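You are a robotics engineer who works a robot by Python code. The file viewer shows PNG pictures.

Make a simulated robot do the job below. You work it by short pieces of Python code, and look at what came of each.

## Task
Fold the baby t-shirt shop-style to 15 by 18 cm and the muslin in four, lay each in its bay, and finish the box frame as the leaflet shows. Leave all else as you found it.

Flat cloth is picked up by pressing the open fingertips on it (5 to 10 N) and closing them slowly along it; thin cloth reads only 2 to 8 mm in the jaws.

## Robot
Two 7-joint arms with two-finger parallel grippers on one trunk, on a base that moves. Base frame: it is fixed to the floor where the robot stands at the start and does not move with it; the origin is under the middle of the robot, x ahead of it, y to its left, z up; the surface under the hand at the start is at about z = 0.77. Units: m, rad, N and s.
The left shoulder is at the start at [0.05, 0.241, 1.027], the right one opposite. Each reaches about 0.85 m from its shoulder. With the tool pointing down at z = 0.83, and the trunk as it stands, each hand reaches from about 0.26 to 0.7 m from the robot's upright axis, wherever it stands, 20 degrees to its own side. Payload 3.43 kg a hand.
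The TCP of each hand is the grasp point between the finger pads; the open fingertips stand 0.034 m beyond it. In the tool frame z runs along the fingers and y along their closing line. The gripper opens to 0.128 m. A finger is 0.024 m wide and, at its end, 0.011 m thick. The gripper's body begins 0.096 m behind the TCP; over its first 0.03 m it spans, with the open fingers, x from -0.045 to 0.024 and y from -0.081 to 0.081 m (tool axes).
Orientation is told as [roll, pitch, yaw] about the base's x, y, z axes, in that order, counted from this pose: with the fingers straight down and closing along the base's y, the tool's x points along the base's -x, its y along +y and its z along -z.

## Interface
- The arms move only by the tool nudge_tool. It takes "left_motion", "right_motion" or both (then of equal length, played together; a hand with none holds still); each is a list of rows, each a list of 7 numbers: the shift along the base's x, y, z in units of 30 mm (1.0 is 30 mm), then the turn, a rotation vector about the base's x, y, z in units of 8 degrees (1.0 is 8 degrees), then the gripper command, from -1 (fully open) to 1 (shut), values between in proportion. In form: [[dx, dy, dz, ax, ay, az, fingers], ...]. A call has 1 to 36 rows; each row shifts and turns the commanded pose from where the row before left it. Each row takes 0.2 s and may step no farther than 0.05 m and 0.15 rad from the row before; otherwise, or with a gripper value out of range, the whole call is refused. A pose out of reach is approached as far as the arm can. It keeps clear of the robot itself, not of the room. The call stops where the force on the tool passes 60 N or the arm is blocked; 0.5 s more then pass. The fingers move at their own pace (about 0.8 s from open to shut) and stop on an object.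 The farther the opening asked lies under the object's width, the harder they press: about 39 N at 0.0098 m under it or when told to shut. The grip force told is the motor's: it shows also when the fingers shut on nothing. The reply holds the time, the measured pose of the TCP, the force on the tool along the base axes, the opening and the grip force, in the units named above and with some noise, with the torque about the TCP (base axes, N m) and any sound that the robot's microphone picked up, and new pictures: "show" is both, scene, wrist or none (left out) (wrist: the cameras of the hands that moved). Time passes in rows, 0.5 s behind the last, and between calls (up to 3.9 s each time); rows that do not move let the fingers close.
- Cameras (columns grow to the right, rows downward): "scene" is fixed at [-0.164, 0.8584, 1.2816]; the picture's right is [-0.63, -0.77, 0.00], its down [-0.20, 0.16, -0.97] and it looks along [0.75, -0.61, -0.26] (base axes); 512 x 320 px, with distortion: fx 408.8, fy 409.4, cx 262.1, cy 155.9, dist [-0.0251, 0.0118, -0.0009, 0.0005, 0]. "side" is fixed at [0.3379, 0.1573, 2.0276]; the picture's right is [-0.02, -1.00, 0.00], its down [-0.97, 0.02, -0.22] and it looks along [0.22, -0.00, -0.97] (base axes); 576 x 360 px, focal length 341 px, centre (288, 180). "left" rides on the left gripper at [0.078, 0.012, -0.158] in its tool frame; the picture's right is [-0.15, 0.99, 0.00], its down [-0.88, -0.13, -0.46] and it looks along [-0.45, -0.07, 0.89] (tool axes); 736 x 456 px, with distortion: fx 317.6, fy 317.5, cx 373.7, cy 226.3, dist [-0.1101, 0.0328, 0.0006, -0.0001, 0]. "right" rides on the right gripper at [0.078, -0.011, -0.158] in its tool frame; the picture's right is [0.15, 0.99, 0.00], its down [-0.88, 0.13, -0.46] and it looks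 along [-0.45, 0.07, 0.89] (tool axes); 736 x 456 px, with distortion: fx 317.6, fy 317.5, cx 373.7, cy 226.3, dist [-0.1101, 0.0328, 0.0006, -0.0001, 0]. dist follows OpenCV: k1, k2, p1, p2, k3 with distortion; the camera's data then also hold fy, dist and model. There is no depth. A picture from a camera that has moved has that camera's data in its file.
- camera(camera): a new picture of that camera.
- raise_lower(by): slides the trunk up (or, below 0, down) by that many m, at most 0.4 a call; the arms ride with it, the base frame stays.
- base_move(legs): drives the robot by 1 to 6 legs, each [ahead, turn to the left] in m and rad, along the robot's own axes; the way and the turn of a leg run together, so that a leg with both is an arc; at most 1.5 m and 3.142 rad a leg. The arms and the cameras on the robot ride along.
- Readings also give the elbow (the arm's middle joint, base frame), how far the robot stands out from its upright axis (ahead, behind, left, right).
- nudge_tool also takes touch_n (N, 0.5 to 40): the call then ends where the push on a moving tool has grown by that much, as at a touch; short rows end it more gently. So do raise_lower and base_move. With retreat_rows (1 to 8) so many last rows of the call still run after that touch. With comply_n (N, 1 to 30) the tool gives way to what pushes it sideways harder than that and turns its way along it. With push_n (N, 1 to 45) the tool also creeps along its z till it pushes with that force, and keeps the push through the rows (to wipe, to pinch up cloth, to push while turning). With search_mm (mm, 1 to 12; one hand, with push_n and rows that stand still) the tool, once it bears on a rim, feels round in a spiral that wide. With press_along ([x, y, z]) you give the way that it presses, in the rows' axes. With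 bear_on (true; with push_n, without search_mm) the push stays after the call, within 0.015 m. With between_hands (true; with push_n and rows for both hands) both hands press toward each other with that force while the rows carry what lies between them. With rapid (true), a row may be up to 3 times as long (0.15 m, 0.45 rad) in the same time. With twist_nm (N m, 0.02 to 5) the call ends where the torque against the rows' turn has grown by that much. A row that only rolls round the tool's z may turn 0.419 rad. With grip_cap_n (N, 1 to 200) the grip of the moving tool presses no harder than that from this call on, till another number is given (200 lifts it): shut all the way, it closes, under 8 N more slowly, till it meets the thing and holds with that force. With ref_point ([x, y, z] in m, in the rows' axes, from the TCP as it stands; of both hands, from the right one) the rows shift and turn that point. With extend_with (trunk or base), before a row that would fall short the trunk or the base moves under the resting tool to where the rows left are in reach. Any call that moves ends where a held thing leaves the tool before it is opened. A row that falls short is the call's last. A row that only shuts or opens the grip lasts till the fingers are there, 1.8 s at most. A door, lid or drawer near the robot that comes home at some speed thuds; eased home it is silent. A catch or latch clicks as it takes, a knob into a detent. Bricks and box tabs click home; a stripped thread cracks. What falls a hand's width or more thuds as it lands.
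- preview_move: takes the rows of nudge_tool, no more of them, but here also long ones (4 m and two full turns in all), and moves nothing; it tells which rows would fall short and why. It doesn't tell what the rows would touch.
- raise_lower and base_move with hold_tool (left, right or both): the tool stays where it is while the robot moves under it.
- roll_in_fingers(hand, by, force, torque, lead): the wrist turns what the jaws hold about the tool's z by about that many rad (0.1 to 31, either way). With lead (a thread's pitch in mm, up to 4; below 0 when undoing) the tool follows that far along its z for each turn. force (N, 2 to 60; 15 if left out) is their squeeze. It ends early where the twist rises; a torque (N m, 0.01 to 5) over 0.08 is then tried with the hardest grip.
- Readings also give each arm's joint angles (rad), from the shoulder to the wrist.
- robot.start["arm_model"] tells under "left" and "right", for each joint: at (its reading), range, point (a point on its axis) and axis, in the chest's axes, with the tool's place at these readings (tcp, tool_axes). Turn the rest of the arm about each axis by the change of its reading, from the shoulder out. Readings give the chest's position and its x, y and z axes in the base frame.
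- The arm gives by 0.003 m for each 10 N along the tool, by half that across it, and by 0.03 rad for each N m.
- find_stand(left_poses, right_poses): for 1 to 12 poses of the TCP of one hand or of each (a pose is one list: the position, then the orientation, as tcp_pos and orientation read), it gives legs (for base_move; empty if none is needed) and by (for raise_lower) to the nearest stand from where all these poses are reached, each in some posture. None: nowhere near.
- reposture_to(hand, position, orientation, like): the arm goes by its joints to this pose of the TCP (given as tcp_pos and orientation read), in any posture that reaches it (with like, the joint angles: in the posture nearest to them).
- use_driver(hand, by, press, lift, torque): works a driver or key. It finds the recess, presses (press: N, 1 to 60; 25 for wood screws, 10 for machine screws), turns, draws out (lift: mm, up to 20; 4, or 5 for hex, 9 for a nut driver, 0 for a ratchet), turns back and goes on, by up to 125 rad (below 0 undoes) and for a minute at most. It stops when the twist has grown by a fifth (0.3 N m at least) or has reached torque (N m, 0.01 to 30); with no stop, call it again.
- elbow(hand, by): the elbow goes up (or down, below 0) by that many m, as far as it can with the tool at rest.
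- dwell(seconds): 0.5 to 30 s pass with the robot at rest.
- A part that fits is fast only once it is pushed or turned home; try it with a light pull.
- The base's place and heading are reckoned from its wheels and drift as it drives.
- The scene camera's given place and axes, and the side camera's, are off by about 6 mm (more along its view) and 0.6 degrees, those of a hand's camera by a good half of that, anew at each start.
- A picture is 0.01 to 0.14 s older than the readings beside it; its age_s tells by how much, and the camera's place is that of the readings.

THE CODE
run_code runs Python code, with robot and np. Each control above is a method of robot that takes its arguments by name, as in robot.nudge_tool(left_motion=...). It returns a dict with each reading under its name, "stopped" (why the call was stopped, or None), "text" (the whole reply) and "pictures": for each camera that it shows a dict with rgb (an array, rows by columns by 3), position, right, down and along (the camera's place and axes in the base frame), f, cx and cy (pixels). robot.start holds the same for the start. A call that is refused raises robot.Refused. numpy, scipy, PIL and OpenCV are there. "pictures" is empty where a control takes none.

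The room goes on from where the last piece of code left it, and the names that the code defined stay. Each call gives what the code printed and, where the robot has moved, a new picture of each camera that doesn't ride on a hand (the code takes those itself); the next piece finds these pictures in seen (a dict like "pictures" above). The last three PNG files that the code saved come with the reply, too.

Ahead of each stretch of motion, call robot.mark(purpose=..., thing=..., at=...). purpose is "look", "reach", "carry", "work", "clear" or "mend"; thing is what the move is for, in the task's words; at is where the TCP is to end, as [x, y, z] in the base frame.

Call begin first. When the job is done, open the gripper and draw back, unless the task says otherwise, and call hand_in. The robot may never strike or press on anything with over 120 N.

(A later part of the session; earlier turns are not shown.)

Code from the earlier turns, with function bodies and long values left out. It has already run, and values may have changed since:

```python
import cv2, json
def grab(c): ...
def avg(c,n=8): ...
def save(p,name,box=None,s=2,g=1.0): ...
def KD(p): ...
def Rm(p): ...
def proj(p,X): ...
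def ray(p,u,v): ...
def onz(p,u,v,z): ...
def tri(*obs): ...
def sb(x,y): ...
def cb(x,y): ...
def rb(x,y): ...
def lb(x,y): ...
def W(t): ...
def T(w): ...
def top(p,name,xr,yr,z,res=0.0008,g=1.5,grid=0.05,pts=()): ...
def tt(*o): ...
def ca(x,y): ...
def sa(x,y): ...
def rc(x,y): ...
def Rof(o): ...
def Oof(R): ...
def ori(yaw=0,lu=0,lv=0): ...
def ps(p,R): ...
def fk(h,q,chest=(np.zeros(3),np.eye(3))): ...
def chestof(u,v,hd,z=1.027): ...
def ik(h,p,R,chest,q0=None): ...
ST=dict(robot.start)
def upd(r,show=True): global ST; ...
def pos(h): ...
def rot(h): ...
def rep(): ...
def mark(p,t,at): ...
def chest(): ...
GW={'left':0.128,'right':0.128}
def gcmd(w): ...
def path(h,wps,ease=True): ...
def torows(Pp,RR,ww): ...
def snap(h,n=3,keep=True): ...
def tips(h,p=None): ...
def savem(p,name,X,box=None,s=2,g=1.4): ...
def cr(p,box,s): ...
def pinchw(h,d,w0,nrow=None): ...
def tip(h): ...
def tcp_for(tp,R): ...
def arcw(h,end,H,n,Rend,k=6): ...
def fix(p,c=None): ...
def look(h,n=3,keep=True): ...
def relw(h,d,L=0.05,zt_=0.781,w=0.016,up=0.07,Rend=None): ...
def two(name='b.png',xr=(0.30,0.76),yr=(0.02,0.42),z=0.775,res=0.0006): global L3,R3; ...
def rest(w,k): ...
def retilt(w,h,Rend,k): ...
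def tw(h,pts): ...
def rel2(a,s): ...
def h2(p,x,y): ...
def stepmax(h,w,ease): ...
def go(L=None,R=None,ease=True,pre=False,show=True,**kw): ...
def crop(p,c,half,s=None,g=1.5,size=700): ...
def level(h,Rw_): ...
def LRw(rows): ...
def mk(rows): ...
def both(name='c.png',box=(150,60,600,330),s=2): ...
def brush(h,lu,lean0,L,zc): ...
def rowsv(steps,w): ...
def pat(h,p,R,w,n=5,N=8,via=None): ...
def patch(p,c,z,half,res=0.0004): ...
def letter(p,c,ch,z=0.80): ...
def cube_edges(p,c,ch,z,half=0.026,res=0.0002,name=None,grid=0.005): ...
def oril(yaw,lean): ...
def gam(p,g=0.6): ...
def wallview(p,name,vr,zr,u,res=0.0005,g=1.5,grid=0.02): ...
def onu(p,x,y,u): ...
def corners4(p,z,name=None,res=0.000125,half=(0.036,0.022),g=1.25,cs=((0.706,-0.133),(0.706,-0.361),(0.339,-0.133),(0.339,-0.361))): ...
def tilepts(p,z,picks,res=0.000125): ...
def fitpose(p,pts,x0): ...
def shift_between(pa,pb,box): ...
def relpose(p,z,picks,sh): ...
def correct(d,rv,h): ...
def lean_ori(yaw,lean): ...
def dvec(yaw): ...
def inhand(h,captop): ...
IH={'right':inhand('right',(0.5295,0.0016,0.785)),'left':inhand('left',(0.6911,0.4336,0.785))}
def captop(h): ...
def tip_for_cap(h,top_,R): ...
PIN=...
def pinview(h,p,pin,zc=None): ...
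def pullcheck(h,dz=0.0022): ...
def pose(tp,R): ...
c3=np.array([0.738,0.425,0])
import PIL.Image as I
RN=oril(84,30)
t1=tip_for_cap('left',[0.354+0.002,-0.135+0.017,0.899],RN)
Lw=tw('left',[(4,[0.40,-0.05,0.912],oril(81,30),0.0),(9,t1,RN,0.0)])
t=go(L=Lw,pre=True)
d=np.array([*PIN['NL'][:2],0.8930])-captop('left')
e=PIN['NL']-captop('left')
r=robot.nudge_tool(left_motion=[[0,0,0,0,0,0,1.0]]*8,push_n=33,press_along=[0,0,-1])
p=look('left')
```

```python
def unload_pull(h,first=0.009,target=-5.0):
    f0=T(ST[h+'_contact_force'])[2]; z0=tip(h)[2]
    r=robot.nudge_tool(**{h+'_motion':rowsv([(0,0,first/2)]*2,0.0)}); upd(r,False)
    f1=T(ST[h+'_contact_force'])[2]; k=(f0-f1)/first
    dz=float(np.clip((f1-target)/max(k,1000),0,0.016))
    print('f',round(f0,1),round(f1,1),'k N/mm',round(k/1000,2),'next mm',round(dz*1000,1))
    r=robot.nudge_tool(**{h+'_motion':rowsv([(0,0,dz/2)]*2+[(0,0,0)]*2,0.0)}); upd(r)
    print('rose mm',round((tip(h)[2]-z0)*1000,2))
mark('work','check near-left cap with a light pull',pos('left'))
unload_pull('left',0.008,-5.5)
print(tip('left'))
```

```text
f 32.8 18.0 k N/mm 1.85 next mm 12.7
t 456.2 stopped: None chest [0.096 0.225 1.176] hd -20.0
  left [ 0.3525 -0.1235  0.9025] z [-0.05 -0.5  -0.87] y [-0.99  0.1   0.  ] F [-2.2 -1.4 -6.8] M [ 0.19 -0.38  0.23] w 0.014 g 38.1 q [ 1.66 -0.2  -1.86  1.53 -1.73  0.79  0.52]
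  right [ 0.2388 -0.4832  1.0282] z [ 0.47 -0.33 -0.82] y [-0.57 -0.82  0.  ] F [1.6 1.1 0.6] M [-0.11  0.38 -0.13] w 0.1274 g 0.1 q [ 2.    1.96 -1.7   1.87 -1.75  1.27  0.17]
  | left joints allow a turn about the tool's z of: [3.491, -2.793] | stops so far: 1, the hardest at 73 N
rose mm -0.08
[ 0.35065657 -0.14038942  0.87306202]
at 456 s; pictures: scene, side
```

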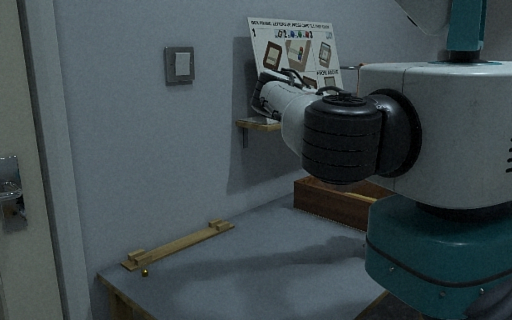

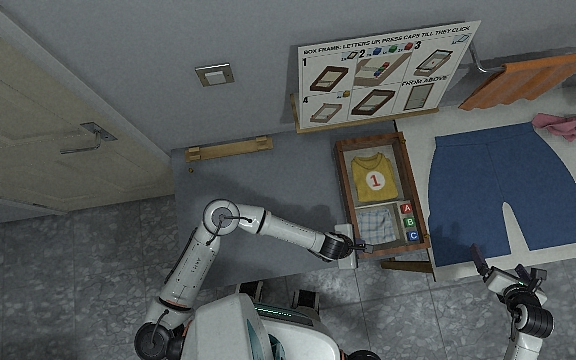

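```python
print(c3)
q0=np.array(ST['left_joint angles']); ch=chest()
def info(tp,R,q0):
    q,e,a,el=ik('left',tcp_for(tp,R),R,ch,q0)
    _,_,pts=fk('left',q,ch)
    cam=tcp_for(tp,R)+T(R@np.array([0.078,0.012,-0.158]))
    print(q.round(2),round(e,4),round(a,3),'el',el.round(2),'wr',T(pts[5]).round(2),'cam',cam.round(3)); return q
for lean in (35,45):
  for yaw in (120,135,150,165,180):
    R=oril(yaw,lean); print('pick',yaw,lean,end=' '); info(np.array([0.738,0.425,0.781])+0.0065*dvec(yaw),R,q0)
  for yaw in (115,125,135,145):
    R=oril(yaw,lean); print('FL  ',yaw,lean,end=' '); info(np.array([0.691,-0.132,0.879])+0.0065*dvec(yaw),R,q0)
```

```text
[0.738 0.425 0.   ]
pick 120 35 [ 1.23  1.27 -1.7   1.44 -1.11  0.62 -0.86] 0.0 0.001 el [0.42 0.67 1.14] wr [0.66 0.55 1.  ] cam [0.708 0.453 0.983]
pick 135 35 [ 1.45  1.3  -1.98  1.61 -1.49  0.43 -0.22] 0.0 0.0 el [0.42 0.68 1.16] wr [0.63 0.53 1.  ] cam [0.701 0.445 0.983]
pick 150 35 [ 1.5   1.29 -2.05  1.73 -2.08  0.47  0.61] 0.0 0.0 el [0.42 0.67 1.16] wr [0.61 0.5  1.  ] cam [0.698 0.434 0.983]
pick 165 35 [ 1.41  1.25 -1.96  1.81 -2.4   0.68  1.13] 0.0 0.0 el [0.43 0.67 1.15] wr [0.59 0.46 1.  ] cam [0.697 0.424 0.983]
pick 180 35 [ 1.41  1.17 -1.94  1.83 -2.49  0.9   1.48] 0.0 0.0 el [0.45 0.65 1.15] wr [0.59 0.42 1.  ] cam [0.698 0.413 0.983]
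FL   115 35 [ 1.47 -0.18 -1.7   0.59 -1.53  0.82 -0.02] 0.0 0.0 el [0.48 0.26 1.14] wr [0.63 0.   1.1 ] cam [ 0.663 -0.101  1.081]
FL   125 35 [ 1.51 -0.2  -1.81  0.66 -1.62  0.8   0.33] 0.0 0.0 el [0.48 0.26 1.15] wr [ 0.61 -0.01  1.1 ] cam [ 0.658 -0.106  1.081]
FL   135 35 [ 1.53 -0.25 -1.88  0.65 -1.7   0.83  0.62] 0.0 0.0 el [0.47 0.24 1.16] wr [ 0.59 -0.03  1.1 ] cam [ 0.654 -0.112  1.081]
FL   145 35 [ 1.53 -0.33 -1.92  0.57 -1.75  0.89  0.82] 0.0 0.0 el [0.45 0.22 1.16] wr [ 0.57 -0.05  1.1 ] cam [ 0.652 -0.119  1.081]
pick 120 45 [ 0.92  1.31 -1.42  1.41 -0.81  0.54 -1.22] 0.0 0.001 el [0.4  0.68 1.12] wr [0.65 0.58 0.97] cam [0.691 0.483 0.972]
pick 135 45 [ 1.18  1.37 -1.79  1.62 -1.27  0.22 -0.51] 0.0 0.001 el [0.4  0.69 1.14] wr [0.61 0.56 0.97] cam [0.677 0.469 0.972]
pick 150 45 [ 1.17  1.36 -1.79  1.78 -2.58  0.32  0.98] 0.0 0.001 el [0.4  0.69 1.14] wr [0.58 0.52 0.97] cam [0.668 0.452 0.972]
pick 165 45 [ 1.05  1.31 -1.66  1.88 -2.83  0.65  1.4 ] 0.0 0.001 el [0.41 0.68 1.12] wr [0.56 0.47 0.97] cam [0.663 0.433 0.972]
pick 180 45 [ 1.23  1.19 -1.85  1.9  -2.83  0.95  1.69] 0.0002 0.015 el [0.44 0.66 1.13] wr [0.56 0.42 0.97] cam [0.664 0.413 0.972]
FL   115 45 [ 1.48 -0.01 -1.82  0.9  -1.67  0.55  0.25] 0.0 0.0 el [0.51 0.31 1.14] wr [0.61 0.04 1.07] cam [ 0.649 -0.07   1.07 ]
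FL   125 45 [ 1.53 -0.06 -1.91  0.96 -1.91  0.58  0.72] 0.0 0.0 el [0.5  0.29 1.16] wr [0.59 0.02 1.07] cam [ 0.639 -0.078  1.07 ]
FL   135 45 [ 1.54 -0.12 -1.93  0.96 -2.08  0.7   1.03] 0.0 0.0 el [0.49 0.28 1.16] wr [ 0.56 -0.    1.07] cam [ 0.63  -0.088  1.07 ]
FL   145 45 [ 1.55 -0.21 -1.97  0.89 -2.11  0.81  1.23] 0.0 0.0 el [0.48 0.25 1.16] wr [ 0.54 -0.03  1.07] cam [ 0.623 -0.099  1.07 ]
at 456 s; pictures: none, as the robot has not moved
```

```python
RC=oril(132,40); d3=dvec(132)
g3=np.array([0.738,0.425,0.7813])+0.0075*d3
hov=g3-0.022*d3+[0,0,0.03]
Lw=tw('left',[(3,[0.353,-0.125,0.908],RN,0.03),(10,[0.50,0.10,0.915],oril(104,34),0.032),(17,[0.67,0.38,0.86],oril(127,39),0.032),(21,hov,RC,0.032)])
GW['left']=0.026
t=go(L=Lw,pre=True)
if 'every row' in t:
    mark('clear','near-left cap: let go',pos('left'))
    r=robot.nudge_tool(left_motion=rowsv([(0,0,-0.002)],0.026)); upd(r,False)
    mark('reach','last cap for the box frame',tcp_for(g3,RC))
    go(L=Lw); print(tip('left'))
    p=look('left'); PC1=p
    I.fromarray((255*(p['rgb']/255.)**0.7).astype(np.uint8)).resize((1472,912),I.LANCZOS).save('l1.png')
    top(gam(p,0.7),'l2.png',(0.70,0.79),(0.38,0.47),0.785,0.0001,g=1.2,grid=0.01,pts=[c3])
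```

```text
preview (23 rows): every row is in reach
t 462.8 stopped: None chest [0.096 0.226 1.176] hd -20.0
  left [0.7137 0.4523 0.8373] z [ 0.43 -0.47 -0.77] y [-0.74 -0.67 -0.  ] F [-3.   0.2 -0.1] M [-0.08 -0.53  0.42] w 0.032 g 0.0 q [ 1.61  1.42 -2.13  1.68 -1.28  0.39 -0.49]
  right [ 0.2386 -0.4829  1.028 ] z [ 0.47 -0.33 -0.82] y [-0.57 -0.82  0.  ] F [1.9 0.4 0. ] M [-0.11  0.5  -0.07] w 0.1274 g 0.1 q [ 2.    1.96 -1.7   1.87 -1.75  1.27  0.17]
  | left joints allow a turn about the tool's z of: [2.443, -3.665] | stops so far: 1, the hardest at 73 N
[0.72830034 0.43626066 0.8111428 ]
at 463 s; pictures: scene, side, l1.png, l2.png
```

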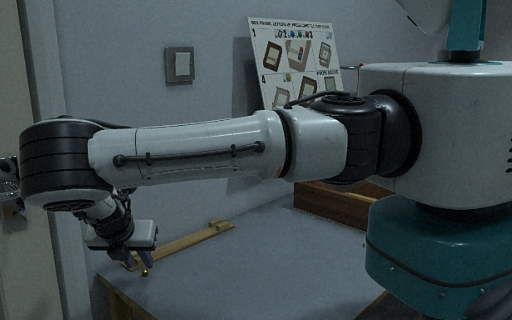

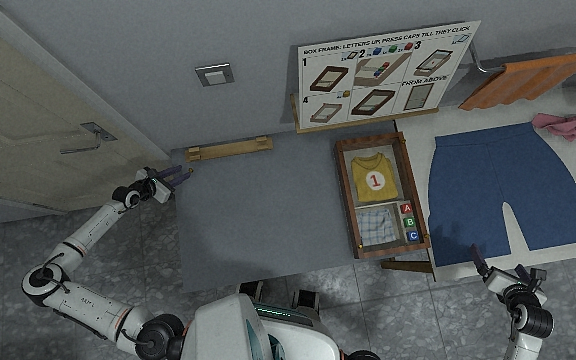

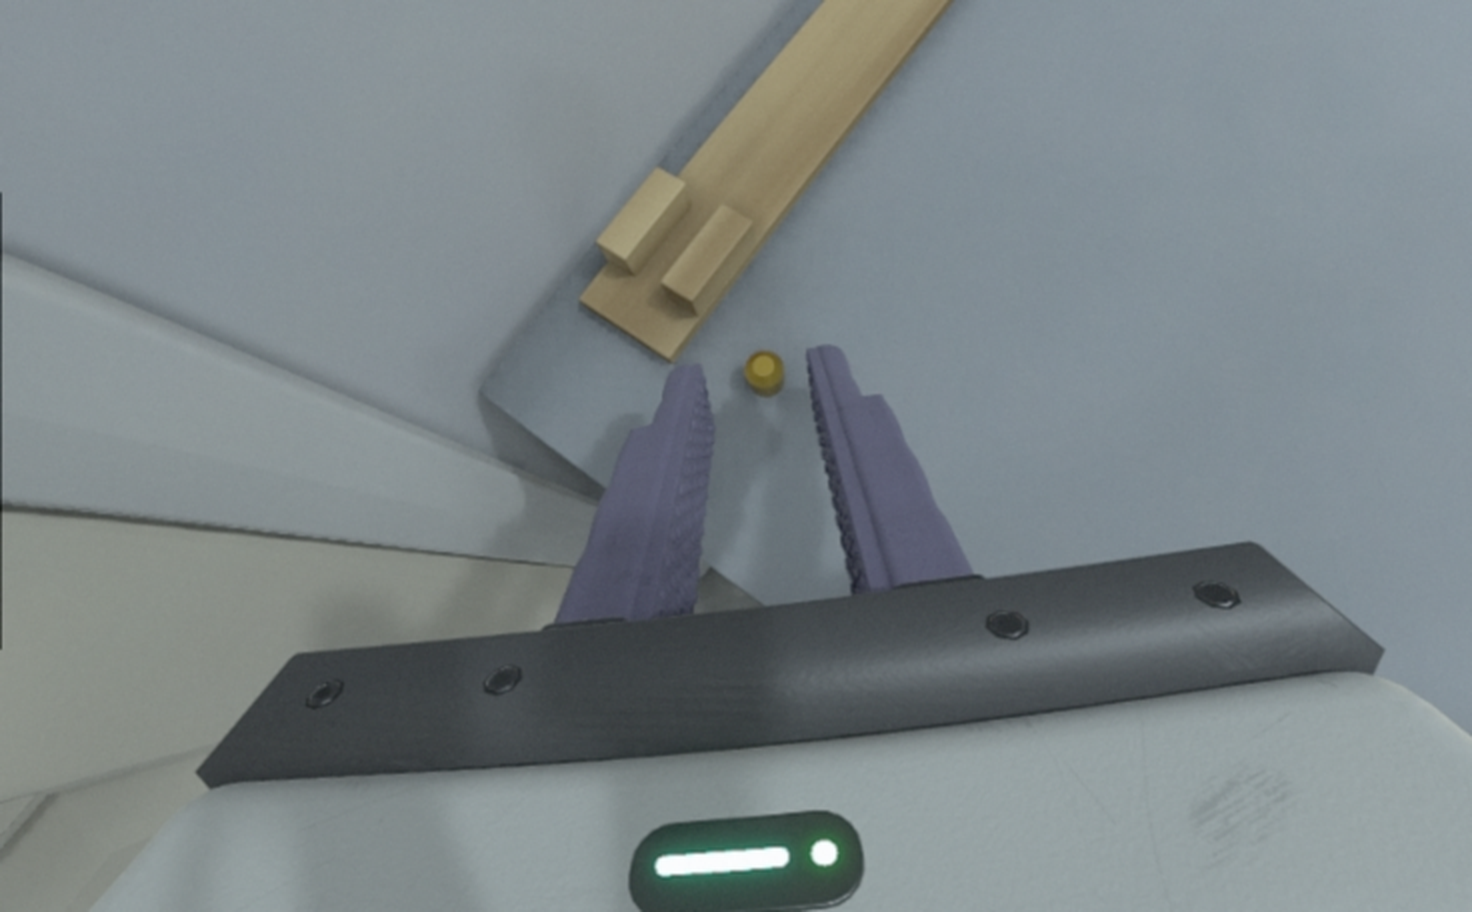

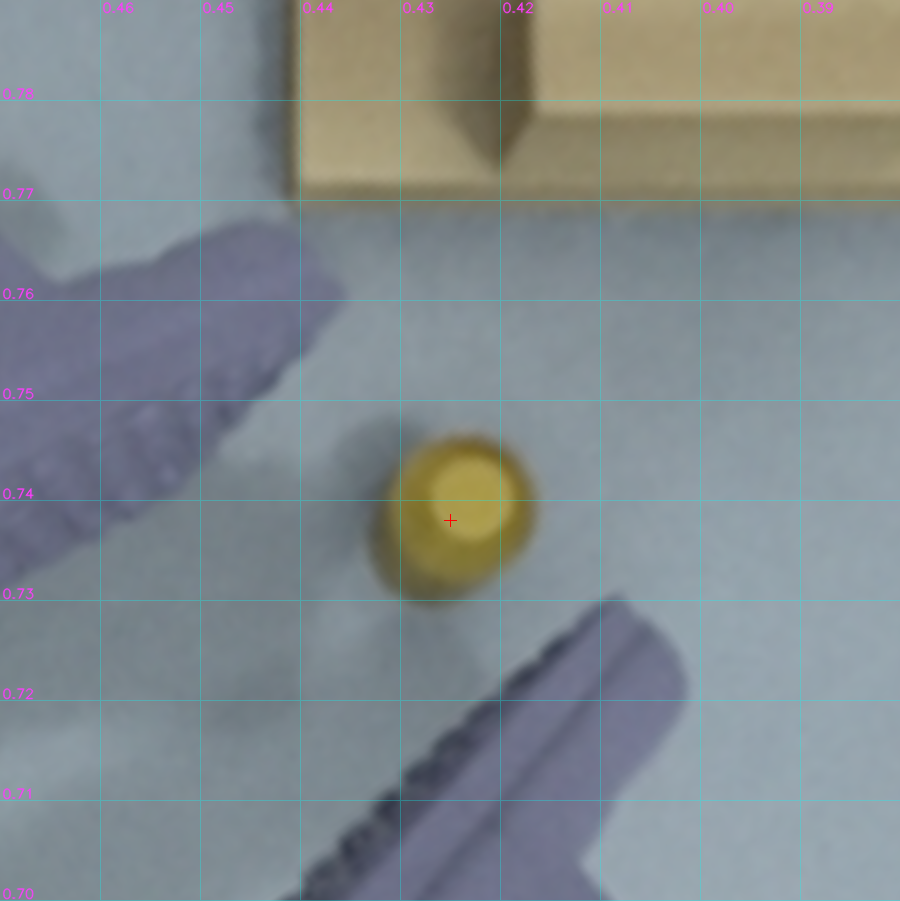

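```python
c3=np.array([0.7402,0.4228,0.0])
g3=np.array([c3[0],c3[1],0.7815])+0.0075*d3
mark('reach','last cap for the box frame',tcp_for(g3,RC))
go(L=tw('left',[(3,g3-0.002*d3+[0,0,0.012],RC,0.024),(6,g3,RC,0.024)]),show=False)
print(tip('left'),g3,T(ST['left_contact_force']).round(1),ST['stopped'])
if np.linalg.norm(tip('left')-g3)<0.0015 and ST['stopped'] is None:
    r=robot.nudge_tool(left_motion=rowsv([(0,0,0)],0.0)); upd(r); GW['left']=0.0
p=look('left'); PC2=p
top(gam(p,0.7),'l2.png',(0.72,0.76),(0.403,0.443),0.785,0.00005,g=1.2,grid=0.005,pts=[c3])
print(tip('left'))
```

```text
[0.74528576 0.41657547 0.78219542] [0.74521848 0.41722641 0.7815    ] [-0.6 -1.3 -0.7] None
t 465.1 stopped: None chest [0.096 0.226 1.176] hd -20.0
  left [0.7308 0.4329 0.8083] z [ 0.43 -0.48 -0.76] y [-0.74 -0.67 -0.  ] F [-0.5 -1.  -0.3] M [ 0.12 -0.1   0.43] w 0.0137 g 38.5 q [ 1.5   1.3  -2.11  1.58 -1.17  0.3  -0.56]
  right [ 0.2386 -0.4829  1.028 ] z [ 0.47 -0.33 -0.82] y [-0.57 -0.82  0.  ] F [1.9 0.4 0. ] M [-0.11  0.5  -0.06] w 0.1274 g 0.1 q [ 2.    1.96 -1.7   1.87 -1.75  1.27  0.17]
  | left joints allow a turn about the tool's z of: [2.443, -4.014] | stops so far: 1, the hardest at 73 N
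[0.74542446 0.41668269 0.78229548]
at 465 s; pictures: scene, side, l2.png
```

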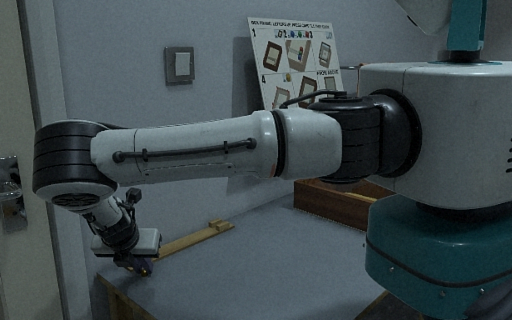

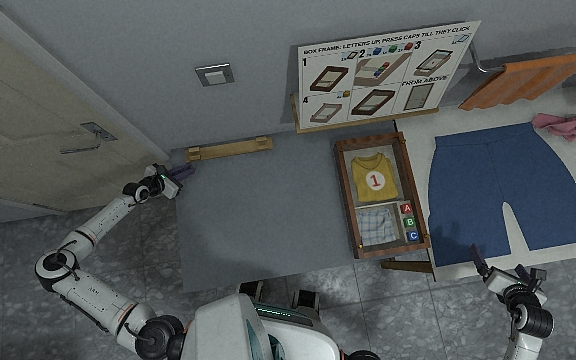

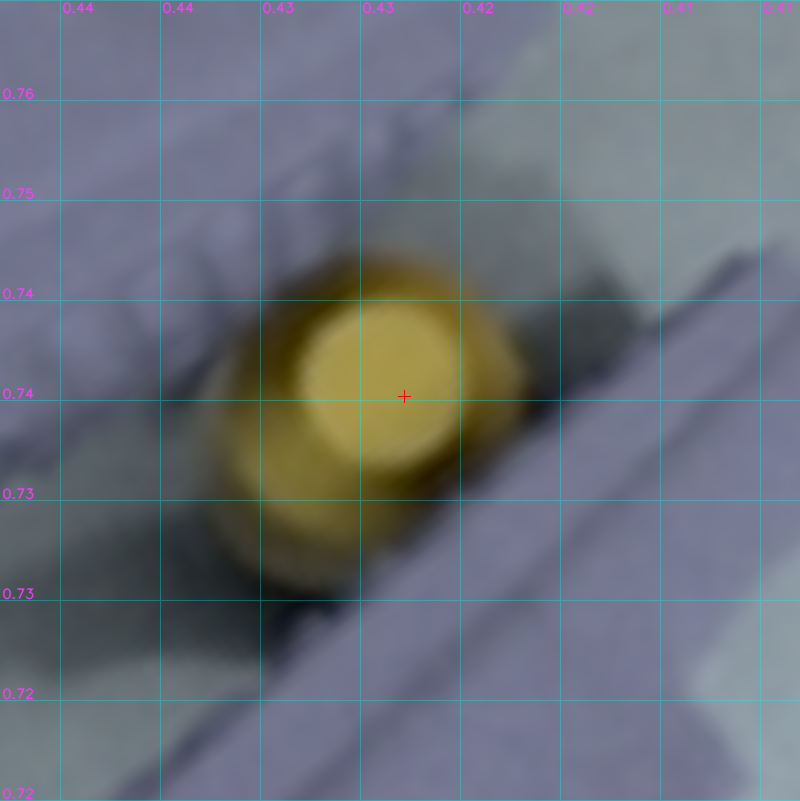

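```python
IH['left']=inhand('left',[0.7408,0.42385,0.785]); print(IH['left'])
RC2=oril(130,40); d3=dvec(130)
PIN['FL']=np.array([0.690,-0.132,0.875])
t1=tip_for_cap('left',np.array([0.690,-0.132,0.900])-0.016*d3,RC2)
Lw=tw('left',[(3,[0.735,0.412,0.812],RC,0.0),(10,[0.655,0.22,0.89],RC,0.0),(17,[0.645,-0.04,0.912],RC2,0.0),(22,t1,RC2,0.0)])
t=go(L=Lw,pre=True)
if 'every row' in t:
    mark('carry','last cap to the far-left pin of the box frame',tcp_for(tip_for_cap('left',[0.690,-0.132,0.884],RC2),RC2))
    go(L=Lw); print(tip('left'),captop('left'))
    p=look('left'); PF1=p
    I.fromarray((255*(p['rgb']/255.)**0.7).astype(np.uint8)).resize((1472,912),I.LANCZOS).save('l1.png')
    I.fromarray(pinview('left',p,PIN['FL'])).save('l2.png')
```

```text
[-0.00470202 -0.00135057 -0.00749249]
preview (22 rows): every row is in reach
t 469.9 stopped: None chest [0.096 0.226 1.176] hd -20.0
  left [ 0.6702 -0.1101  0.923 ] z [ 0.41 -0.49 -0.77] y [-0.77 -0.64  0.  ] F [-0.8  0.9 -1.7] M [-0.48 -0.23  0.03] w 0.0137 g 38.8 q [ 1.52 -0.06 -1.76  0.98 -1.96  0.81  0.74]
  right [ 0.2387 -0.4829  1.0279] z [ 0.47 -0.33 -0.82] y [-0.57 -0.82  0.  ] F [ 2.4 -0.3  1.4] M [ 0.03  0.64 -0.05] w 0.1274 g 0.1 q [ 2.    1.96 -1.7   1.87 -1.75  1.27  0.17]
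  | left joints allow a turn about the tool's z of: [3.84, -2.618] | stops so far: 1, the hardest at 73 N
[ 0.68425652 -0.12685633  0.89695166] [ 0.67987677 -0.11954125  0.89966787]
at 470 s; pictures: scene, side, l1.png, l2.png
```

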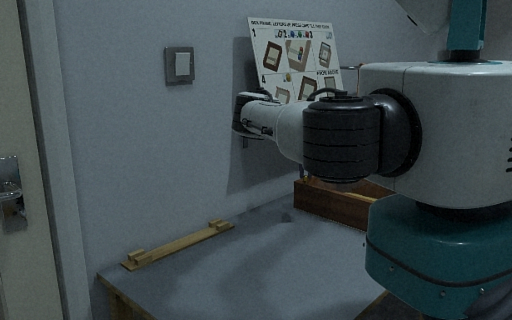

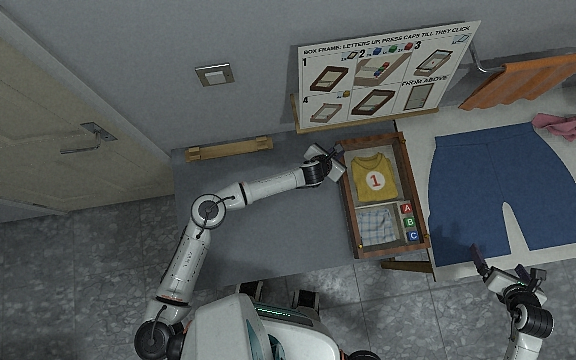

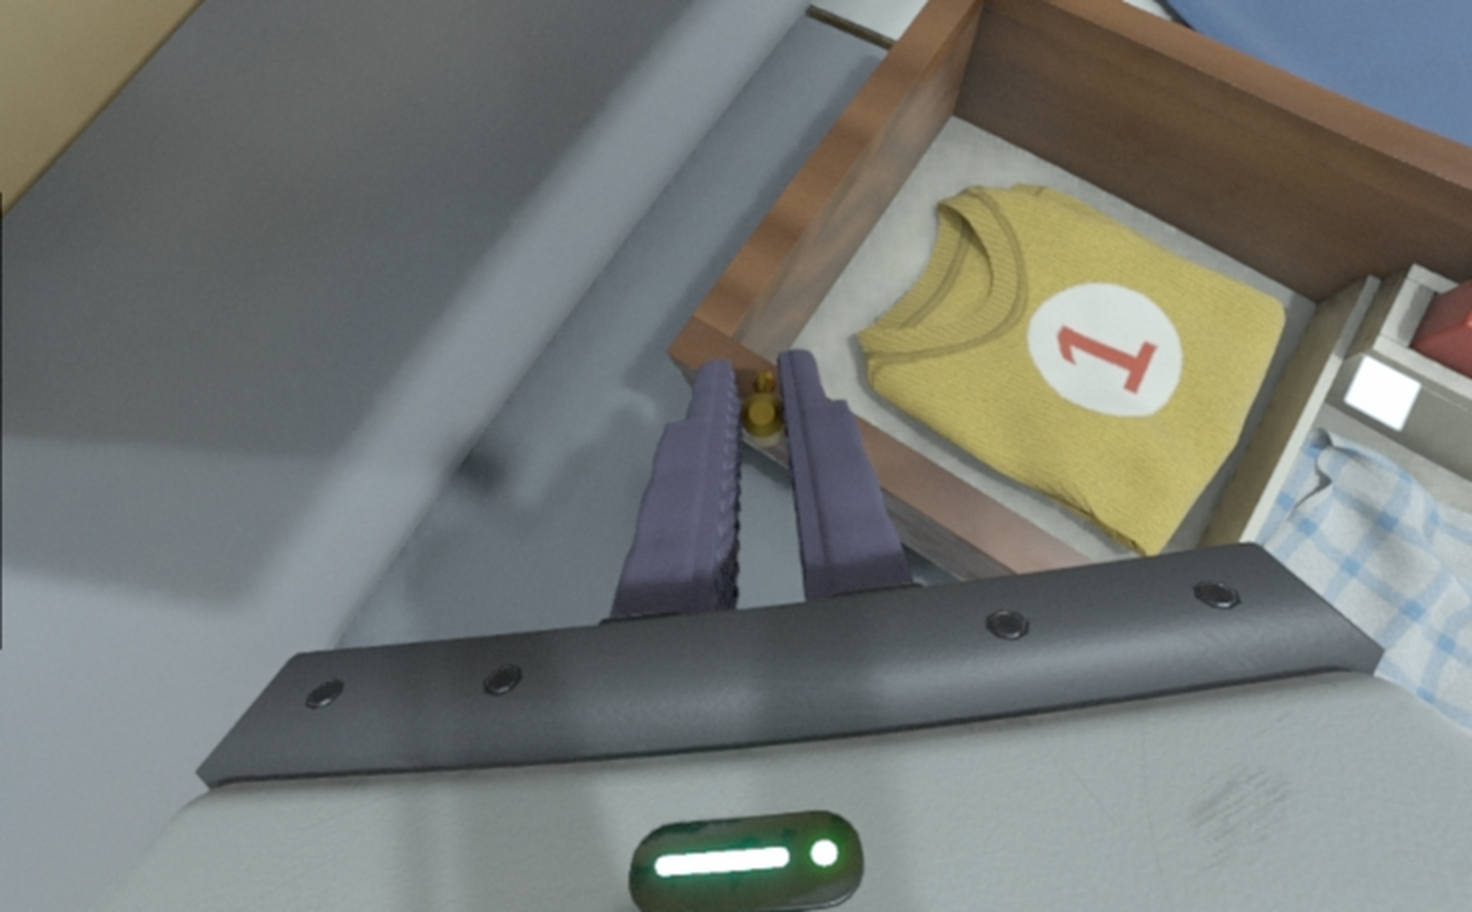

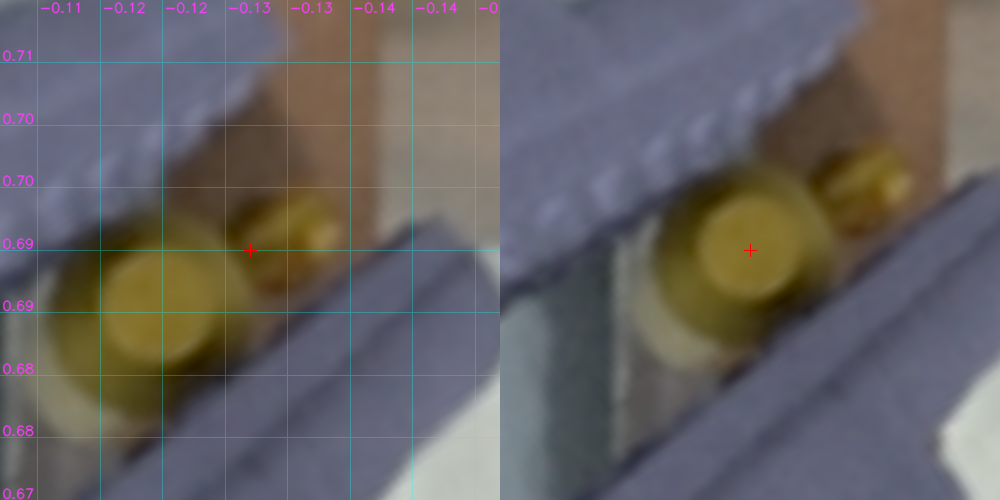

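```python
p=fix(snap('left',8,False))
a=top(gam(p,0.7),None,(0.672,0.742),(-0.16,-0.11),0.867,0.0001,g=1.3,grid=0.005)
b=top(p,None,(0.6825,0.7025),(-0.146,-0.126),0.875,0.02/700,g=1.0,grid=0).astype(float)
yb=(b[...,0]+b[...,1])/2-b[...,2]; yb=(yb-yb.min())/(yb.max()-yb.min())*255
b2=np.clip((b-b.min())/(b.max()-b.min())*255,0,255).astype(np.uint8)
gr=b[...,1]/np.maximum(b[...,2],1); gr=((gr-gr.min())/(gr.max()-gr.min())*255).astype(np.uint8)
for im_ in (b2,):
    cv2.drawMarker(im_,(int((-0.126+0.1362)/0.02*700),int((0.7025-0.6922)/0.02*700)),(255,0,0),cv2.MARKER_CROSS,14,1)
I.fromarray(np.hstack([a[:700,:500],b2[:700,:700],np.dstack([gr]*3)[:700,:700]])).save('l2.png')
```

```text
at 470 s; pictures: l2.png
```

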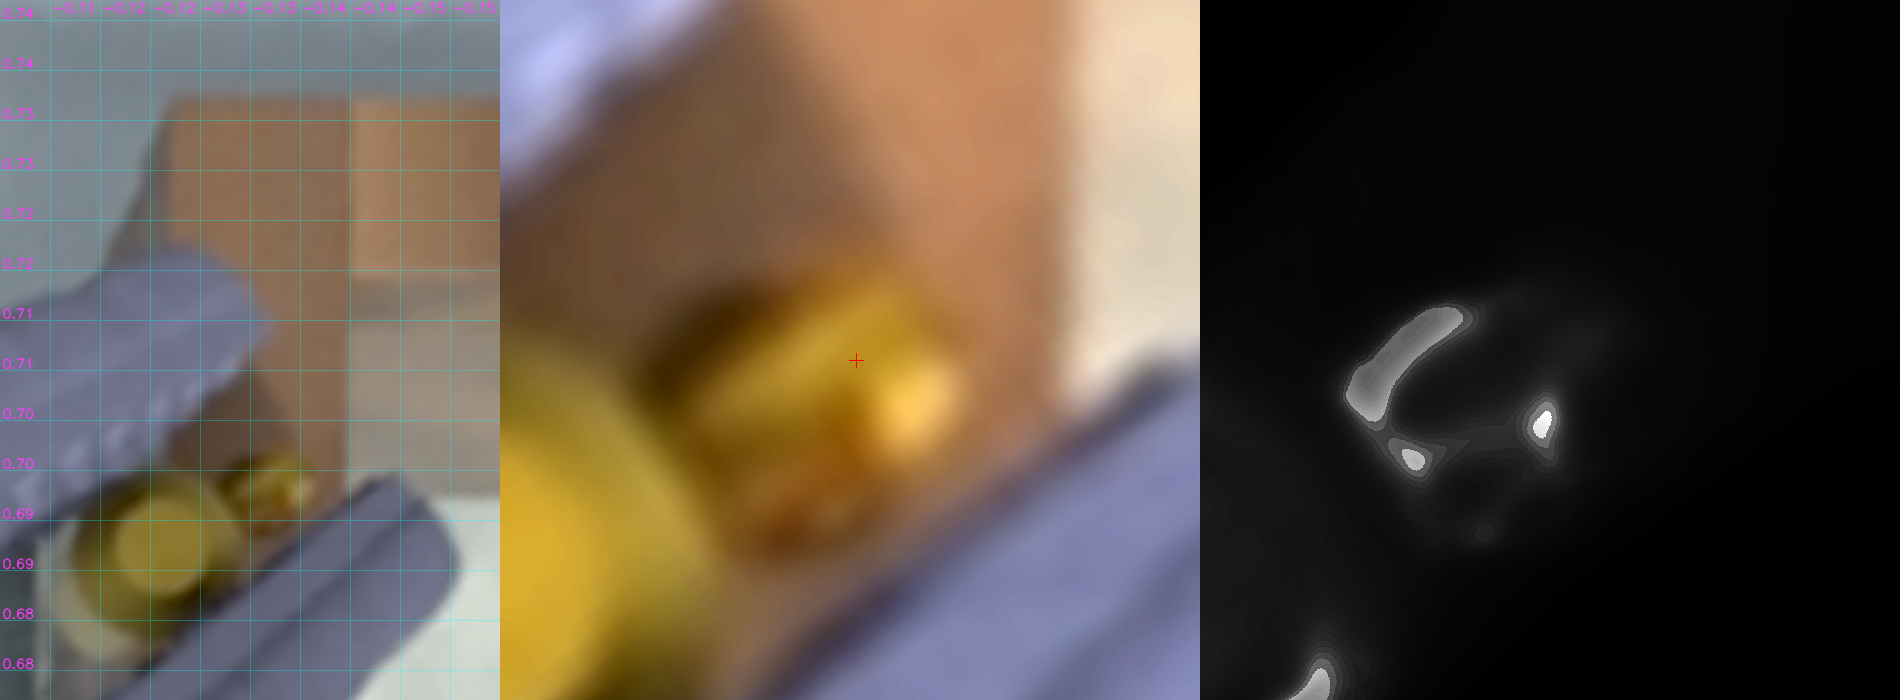

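```python
PIN['FL']=np.array([0.6923,-0.1360,0.875])
d=np.array([*PIN['FL'][:2],0.8932])-captop('left')
r=robot.nudge_tool(left_motion=rowsv([d*[0.6,0.6,0.3],d*[0.4,0.4,0.7]],0.0)); upd(r,False)
print(captop('left'), T(ST['left_contact_force']).round(1))
e=PIN['FL']-captop('left'); e[2]=0; print('err',e*1000)
if np.linalg.norm(e)<0.0015:
    r=robot.nudge_tool(left_motion=rowsv([e*0.7+[0,0,-0.001]]+[(0,0,-0.0033)]*4,0.0),touch_n=7); upd(r)
    print(tip('left'),captop('left'))
p=look('left'); PF2=p; I.fromarray(pinview('left',p,PIN['FL'])).save('l2.png')
```

```text
[ 0.69255641 -0.13584238  0.89316787] [-1.8 -0.1 -0.9]
err [-0.25640729 -0.15762465  0.        ]
t 472.5 stopped: stopped in row 5 (left hand): the force on the tool changed by as much as was asked; the commanded pose now lies on the row's line, as far along as the tool got chest [0.096 0.226 1.176] hd -20.0
  left [ 0.6825 -0.1266  0.9063] z [ 0.42 -0.5  -0.76] y [-0.76 -0.64  0.  ] F [-0.9  0.3  2.5] M [-0.08 -0.4   0.32] w 0.0137 g 39.0 q [ 1.47 -0.15 -1.75  0.79 -1.93  0.76  0.64]
  right [ 0.2383 -0.4828  1.0279] z [ 0.47 -0.33 -0.82] y [-0.57 -0.82  0.  ] F [ 2.4 -0.2  1.3] M [ 0.07  0.66 -0.09] w 0.1274 g 0.1 q [ 2.    1.96 -1.7   1.87 -1.75  1.27  0.17]
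  | left joints allow a turn about the tool's z of: [3.665, -2.618] | stops so far: 1, the hardest at 73 N | stopped in row 5 (left hand): the force on the tool changed by as much as was asked; the commanded pose now lies on the row's line, as far along as the tool got
[ 0.69669782 -0.14360042  0.8804936 ] [ 0.6922918  -0.13626729  0.88311706]
at 472 s; pictures: scene, side, l2.png
```

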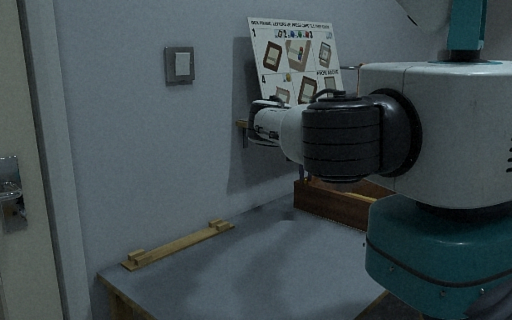

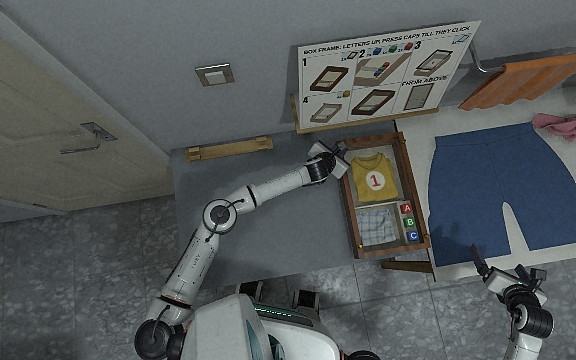

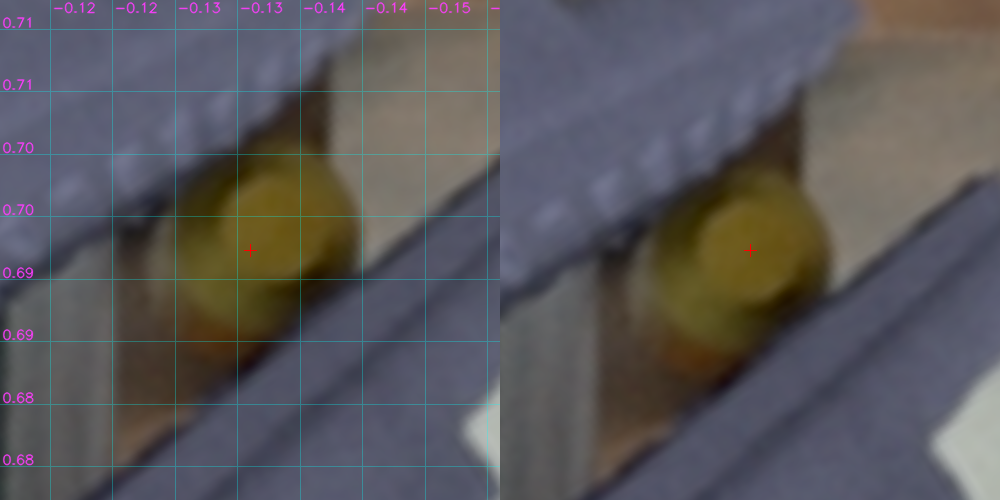

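```python
mark('work','press cap home on far-left pin of the box frame',pos('left')-[0,0,0.002])
r=robot.nudge_tool(left_motion=[[0,0,0,0,0,0,1.0]]*8,push_n=33,press_along=[0,0,-1]); upd(r)
print(tip('left'), captop('left'))
p=look('left'); PF3=p; I.fromarray(pinview('left',p,PIN['FL'])).save('l2.png')
```

```text
t 474.2 stopped: None chest [0.093 0.228 1.176] hd -20.0
  left [ 0.6828 -0.1268  0.8999] z [ 0.43 -0.51 -0.74] y [-0.77 -0.64  0.  ] F [-4.5  4.5 32.3] M [-0.15 -0.74  0.6 ] w 0.0137 g 38.5 q [ 1.44 -0.16 -1.76  0.78 -1.96  0.72  0.65]
  right [ 0.2361 -0.481   1.0297] z [ 0.47 -0.33 -0.82] y [-0.57 -0.82  0.  ] F [ 2.8 -0.5  0.6] M [ 0.12  0.62 -0.1 ] w 0.1274 g 0.1 q [ 2.    1.96 -1.71  1.87 -1.75  1.27  0.17]
  | left joints allow a turn about the tool's z of: [3.665, -2.618] | heard: snap | stops so far: 1, the hardest at 73 N
[ 0.69744193 -0.14418675  0.87458676] [ 0.69300949 -0.13680604  0.87702583]
at 474 s; pictures: scene, side, l2.png
```

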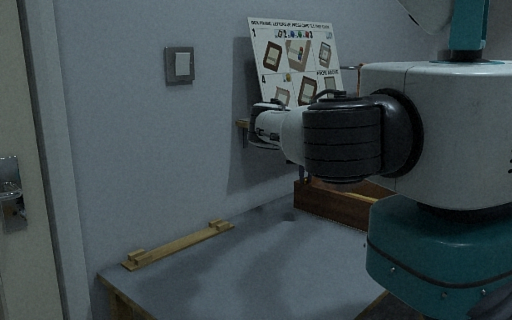

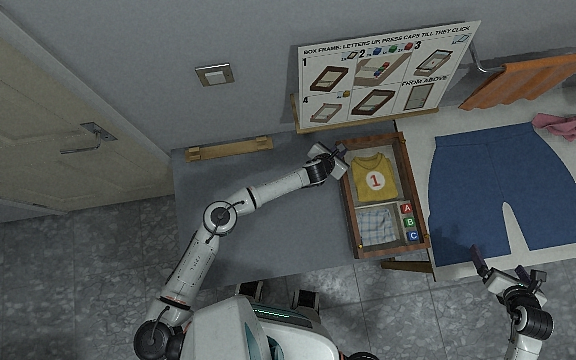

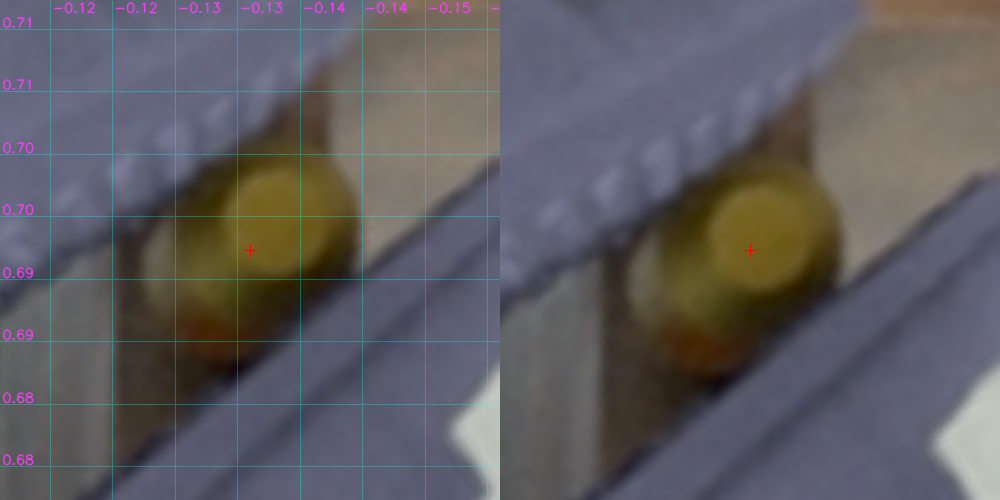

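```python
def unload_pull(h,first=0.012,target=-5.0):
    f0=T(ST[h+'_contact_force'])[2]; z0=tip(h)[2]
    r=robot.nudge_tool(**{h+'_motion':rowsv([(0,0,first/2)]*2,0.0)}); upd(r,False)
    f1=T(ST[h+'_contact_force'])[2]; k=(f0-f1)/first
    dz=float(np.clip((f1-target)/max(k,1000),0,0.019))
    print('f',round(f0,1),round(f1,1),'k N/mm',round(k/1000,2),'next mm',round(dz*1000,1))
    r=robot.nudge_tool(**{h+'_motion':rowsv([(0,0,dz/2)]*2+[(0,0,0)]*2,0.0)}); upd(r)
    print('rose mm',round((tip(h)[2]-z0)*1000,2))
mark('work','check far-left cap with a light pull',pos('left'))
unload_pull('left',0.013,-5.0)
print(tip('left'))
```

```text
f 32.3 11.9 k N/mm 1.57 next mm 10.8
t 475.8 stopped: None chest [0.096 0.226 1.176] hd -20.0
  left [ 0.6827 -0.1263  0.9004] z [ 0.41 -0.49 -0.76] y [-0.76 -0.64  0.  ] F [-0.3 -3.7 -3.3] M [ 0.11 -0.5   0.5 ] w 0.0137 g 39.6 q [ 1.46 -0.16 -1.75  0.78 -1.93  0.76  0.62]
  right [ 0.239  -0.4832  1.028 ] z [ 0.47 -0.33 -0.82] y [-0.57 -0.82  0.  ] F [2.3 0.4 0.7] M [-0.04  0.57 -0.07] w 0.1274 g 0.0 q [ 2.    1.96 -1.7   1.87 -1.75  1.27  0.17]
  | left joints allow a turn about the tool's z of: [3.665, -2.618] | stops so far: 1, the hardest at 73 N
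rose mm -0.19
[ 0.69680303 -0.14305536  0.87439542]
at 476 s; pictures: scene, side
```

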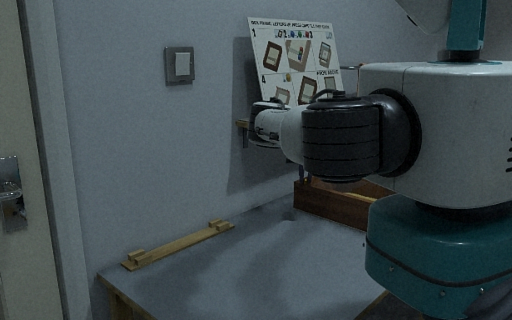

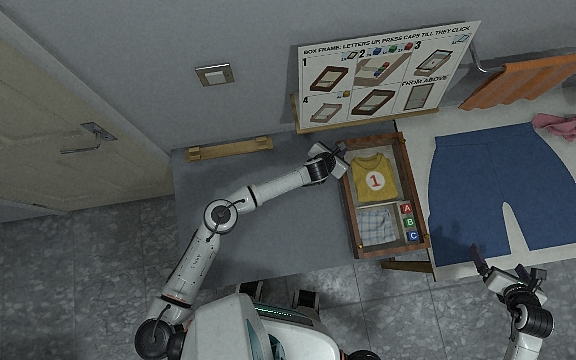

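```python
z0=tip('left')[2]
pullcheck('left',0.002)
if tip('left')[2]-z0<0.0008:
    RE=oril(100,48)
    Lw=tw('left',[(3,[0.685,-0.13,0.912],RC2,0.03),(8,[0.60,-0.04,0.96],oril(116,43),0.08),(13,[0.52,0.03,1.0],RE,0.128)])
    GW['left']=0.026
    t=go(L=Lw,pre=True)
    if 'every row' in t:
        mark('clear','box frame: let go of the last cap and draw back',Lw[-1][1])
        r=robot.nudge_tool(left_motion=rowsv([(0,0,-0.003)],0.026)); upd(r,False)
        go(L=Lw)
        p=look('left',5); PE=p
        I.fromarray((255*(p['rgb']/255.)**0.8).astype(np.uint8)).resize((1472,912),I.LANCZOS).save('l1.png')
        s=avg('side',8)
        I.fromarray((255*(s['rgb'][120:275,315:450]/255.)**0.7).astype(np.uint8)).resize((945,1085),I.LANCZOS).save('s1.png')
```

```text
pull: rose mm 0.79 force [-0.3 -3.7 -3.3] -> [-1.7  1.4 -7.4] w 0.0137 []
preview (13 rows): every row is in reach
t 481.1 stopped: None chest [0.096 0.226 1.177] hd -20.0
  left [0.5152 0.0552 1.0232] z [ 0.13 -0.73 -0.67] y [-0.99 -0.17 -0.  ] F [-1.6 -1.5  0.3] M [ 0.26 -0.19  0.2 ] w 0.1274 g 0.0 q [ 1.72  0.7  -1.71  2.12 -1.91  0.71  0.56]
  right [ 0.2388 -0.4829  1.0278] z [ 0.47 -0.33 -0.82] y [-0.57 -0.82  0.  ] F [ 3.1 -0.3  0.7] M [ 0.06  0.78 -0.1 ] w 0.1274 g 0.0 q [ 2.    1.96 -1.71  1.87 -1.75  1.26  0.17]
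  | left joints allow a turn about the tool's z of: [4.887, -2.618] | stops so far: 1, the hardest at 73 N
at 481 s; pictures: scene, side, l1.png, s1.png
```

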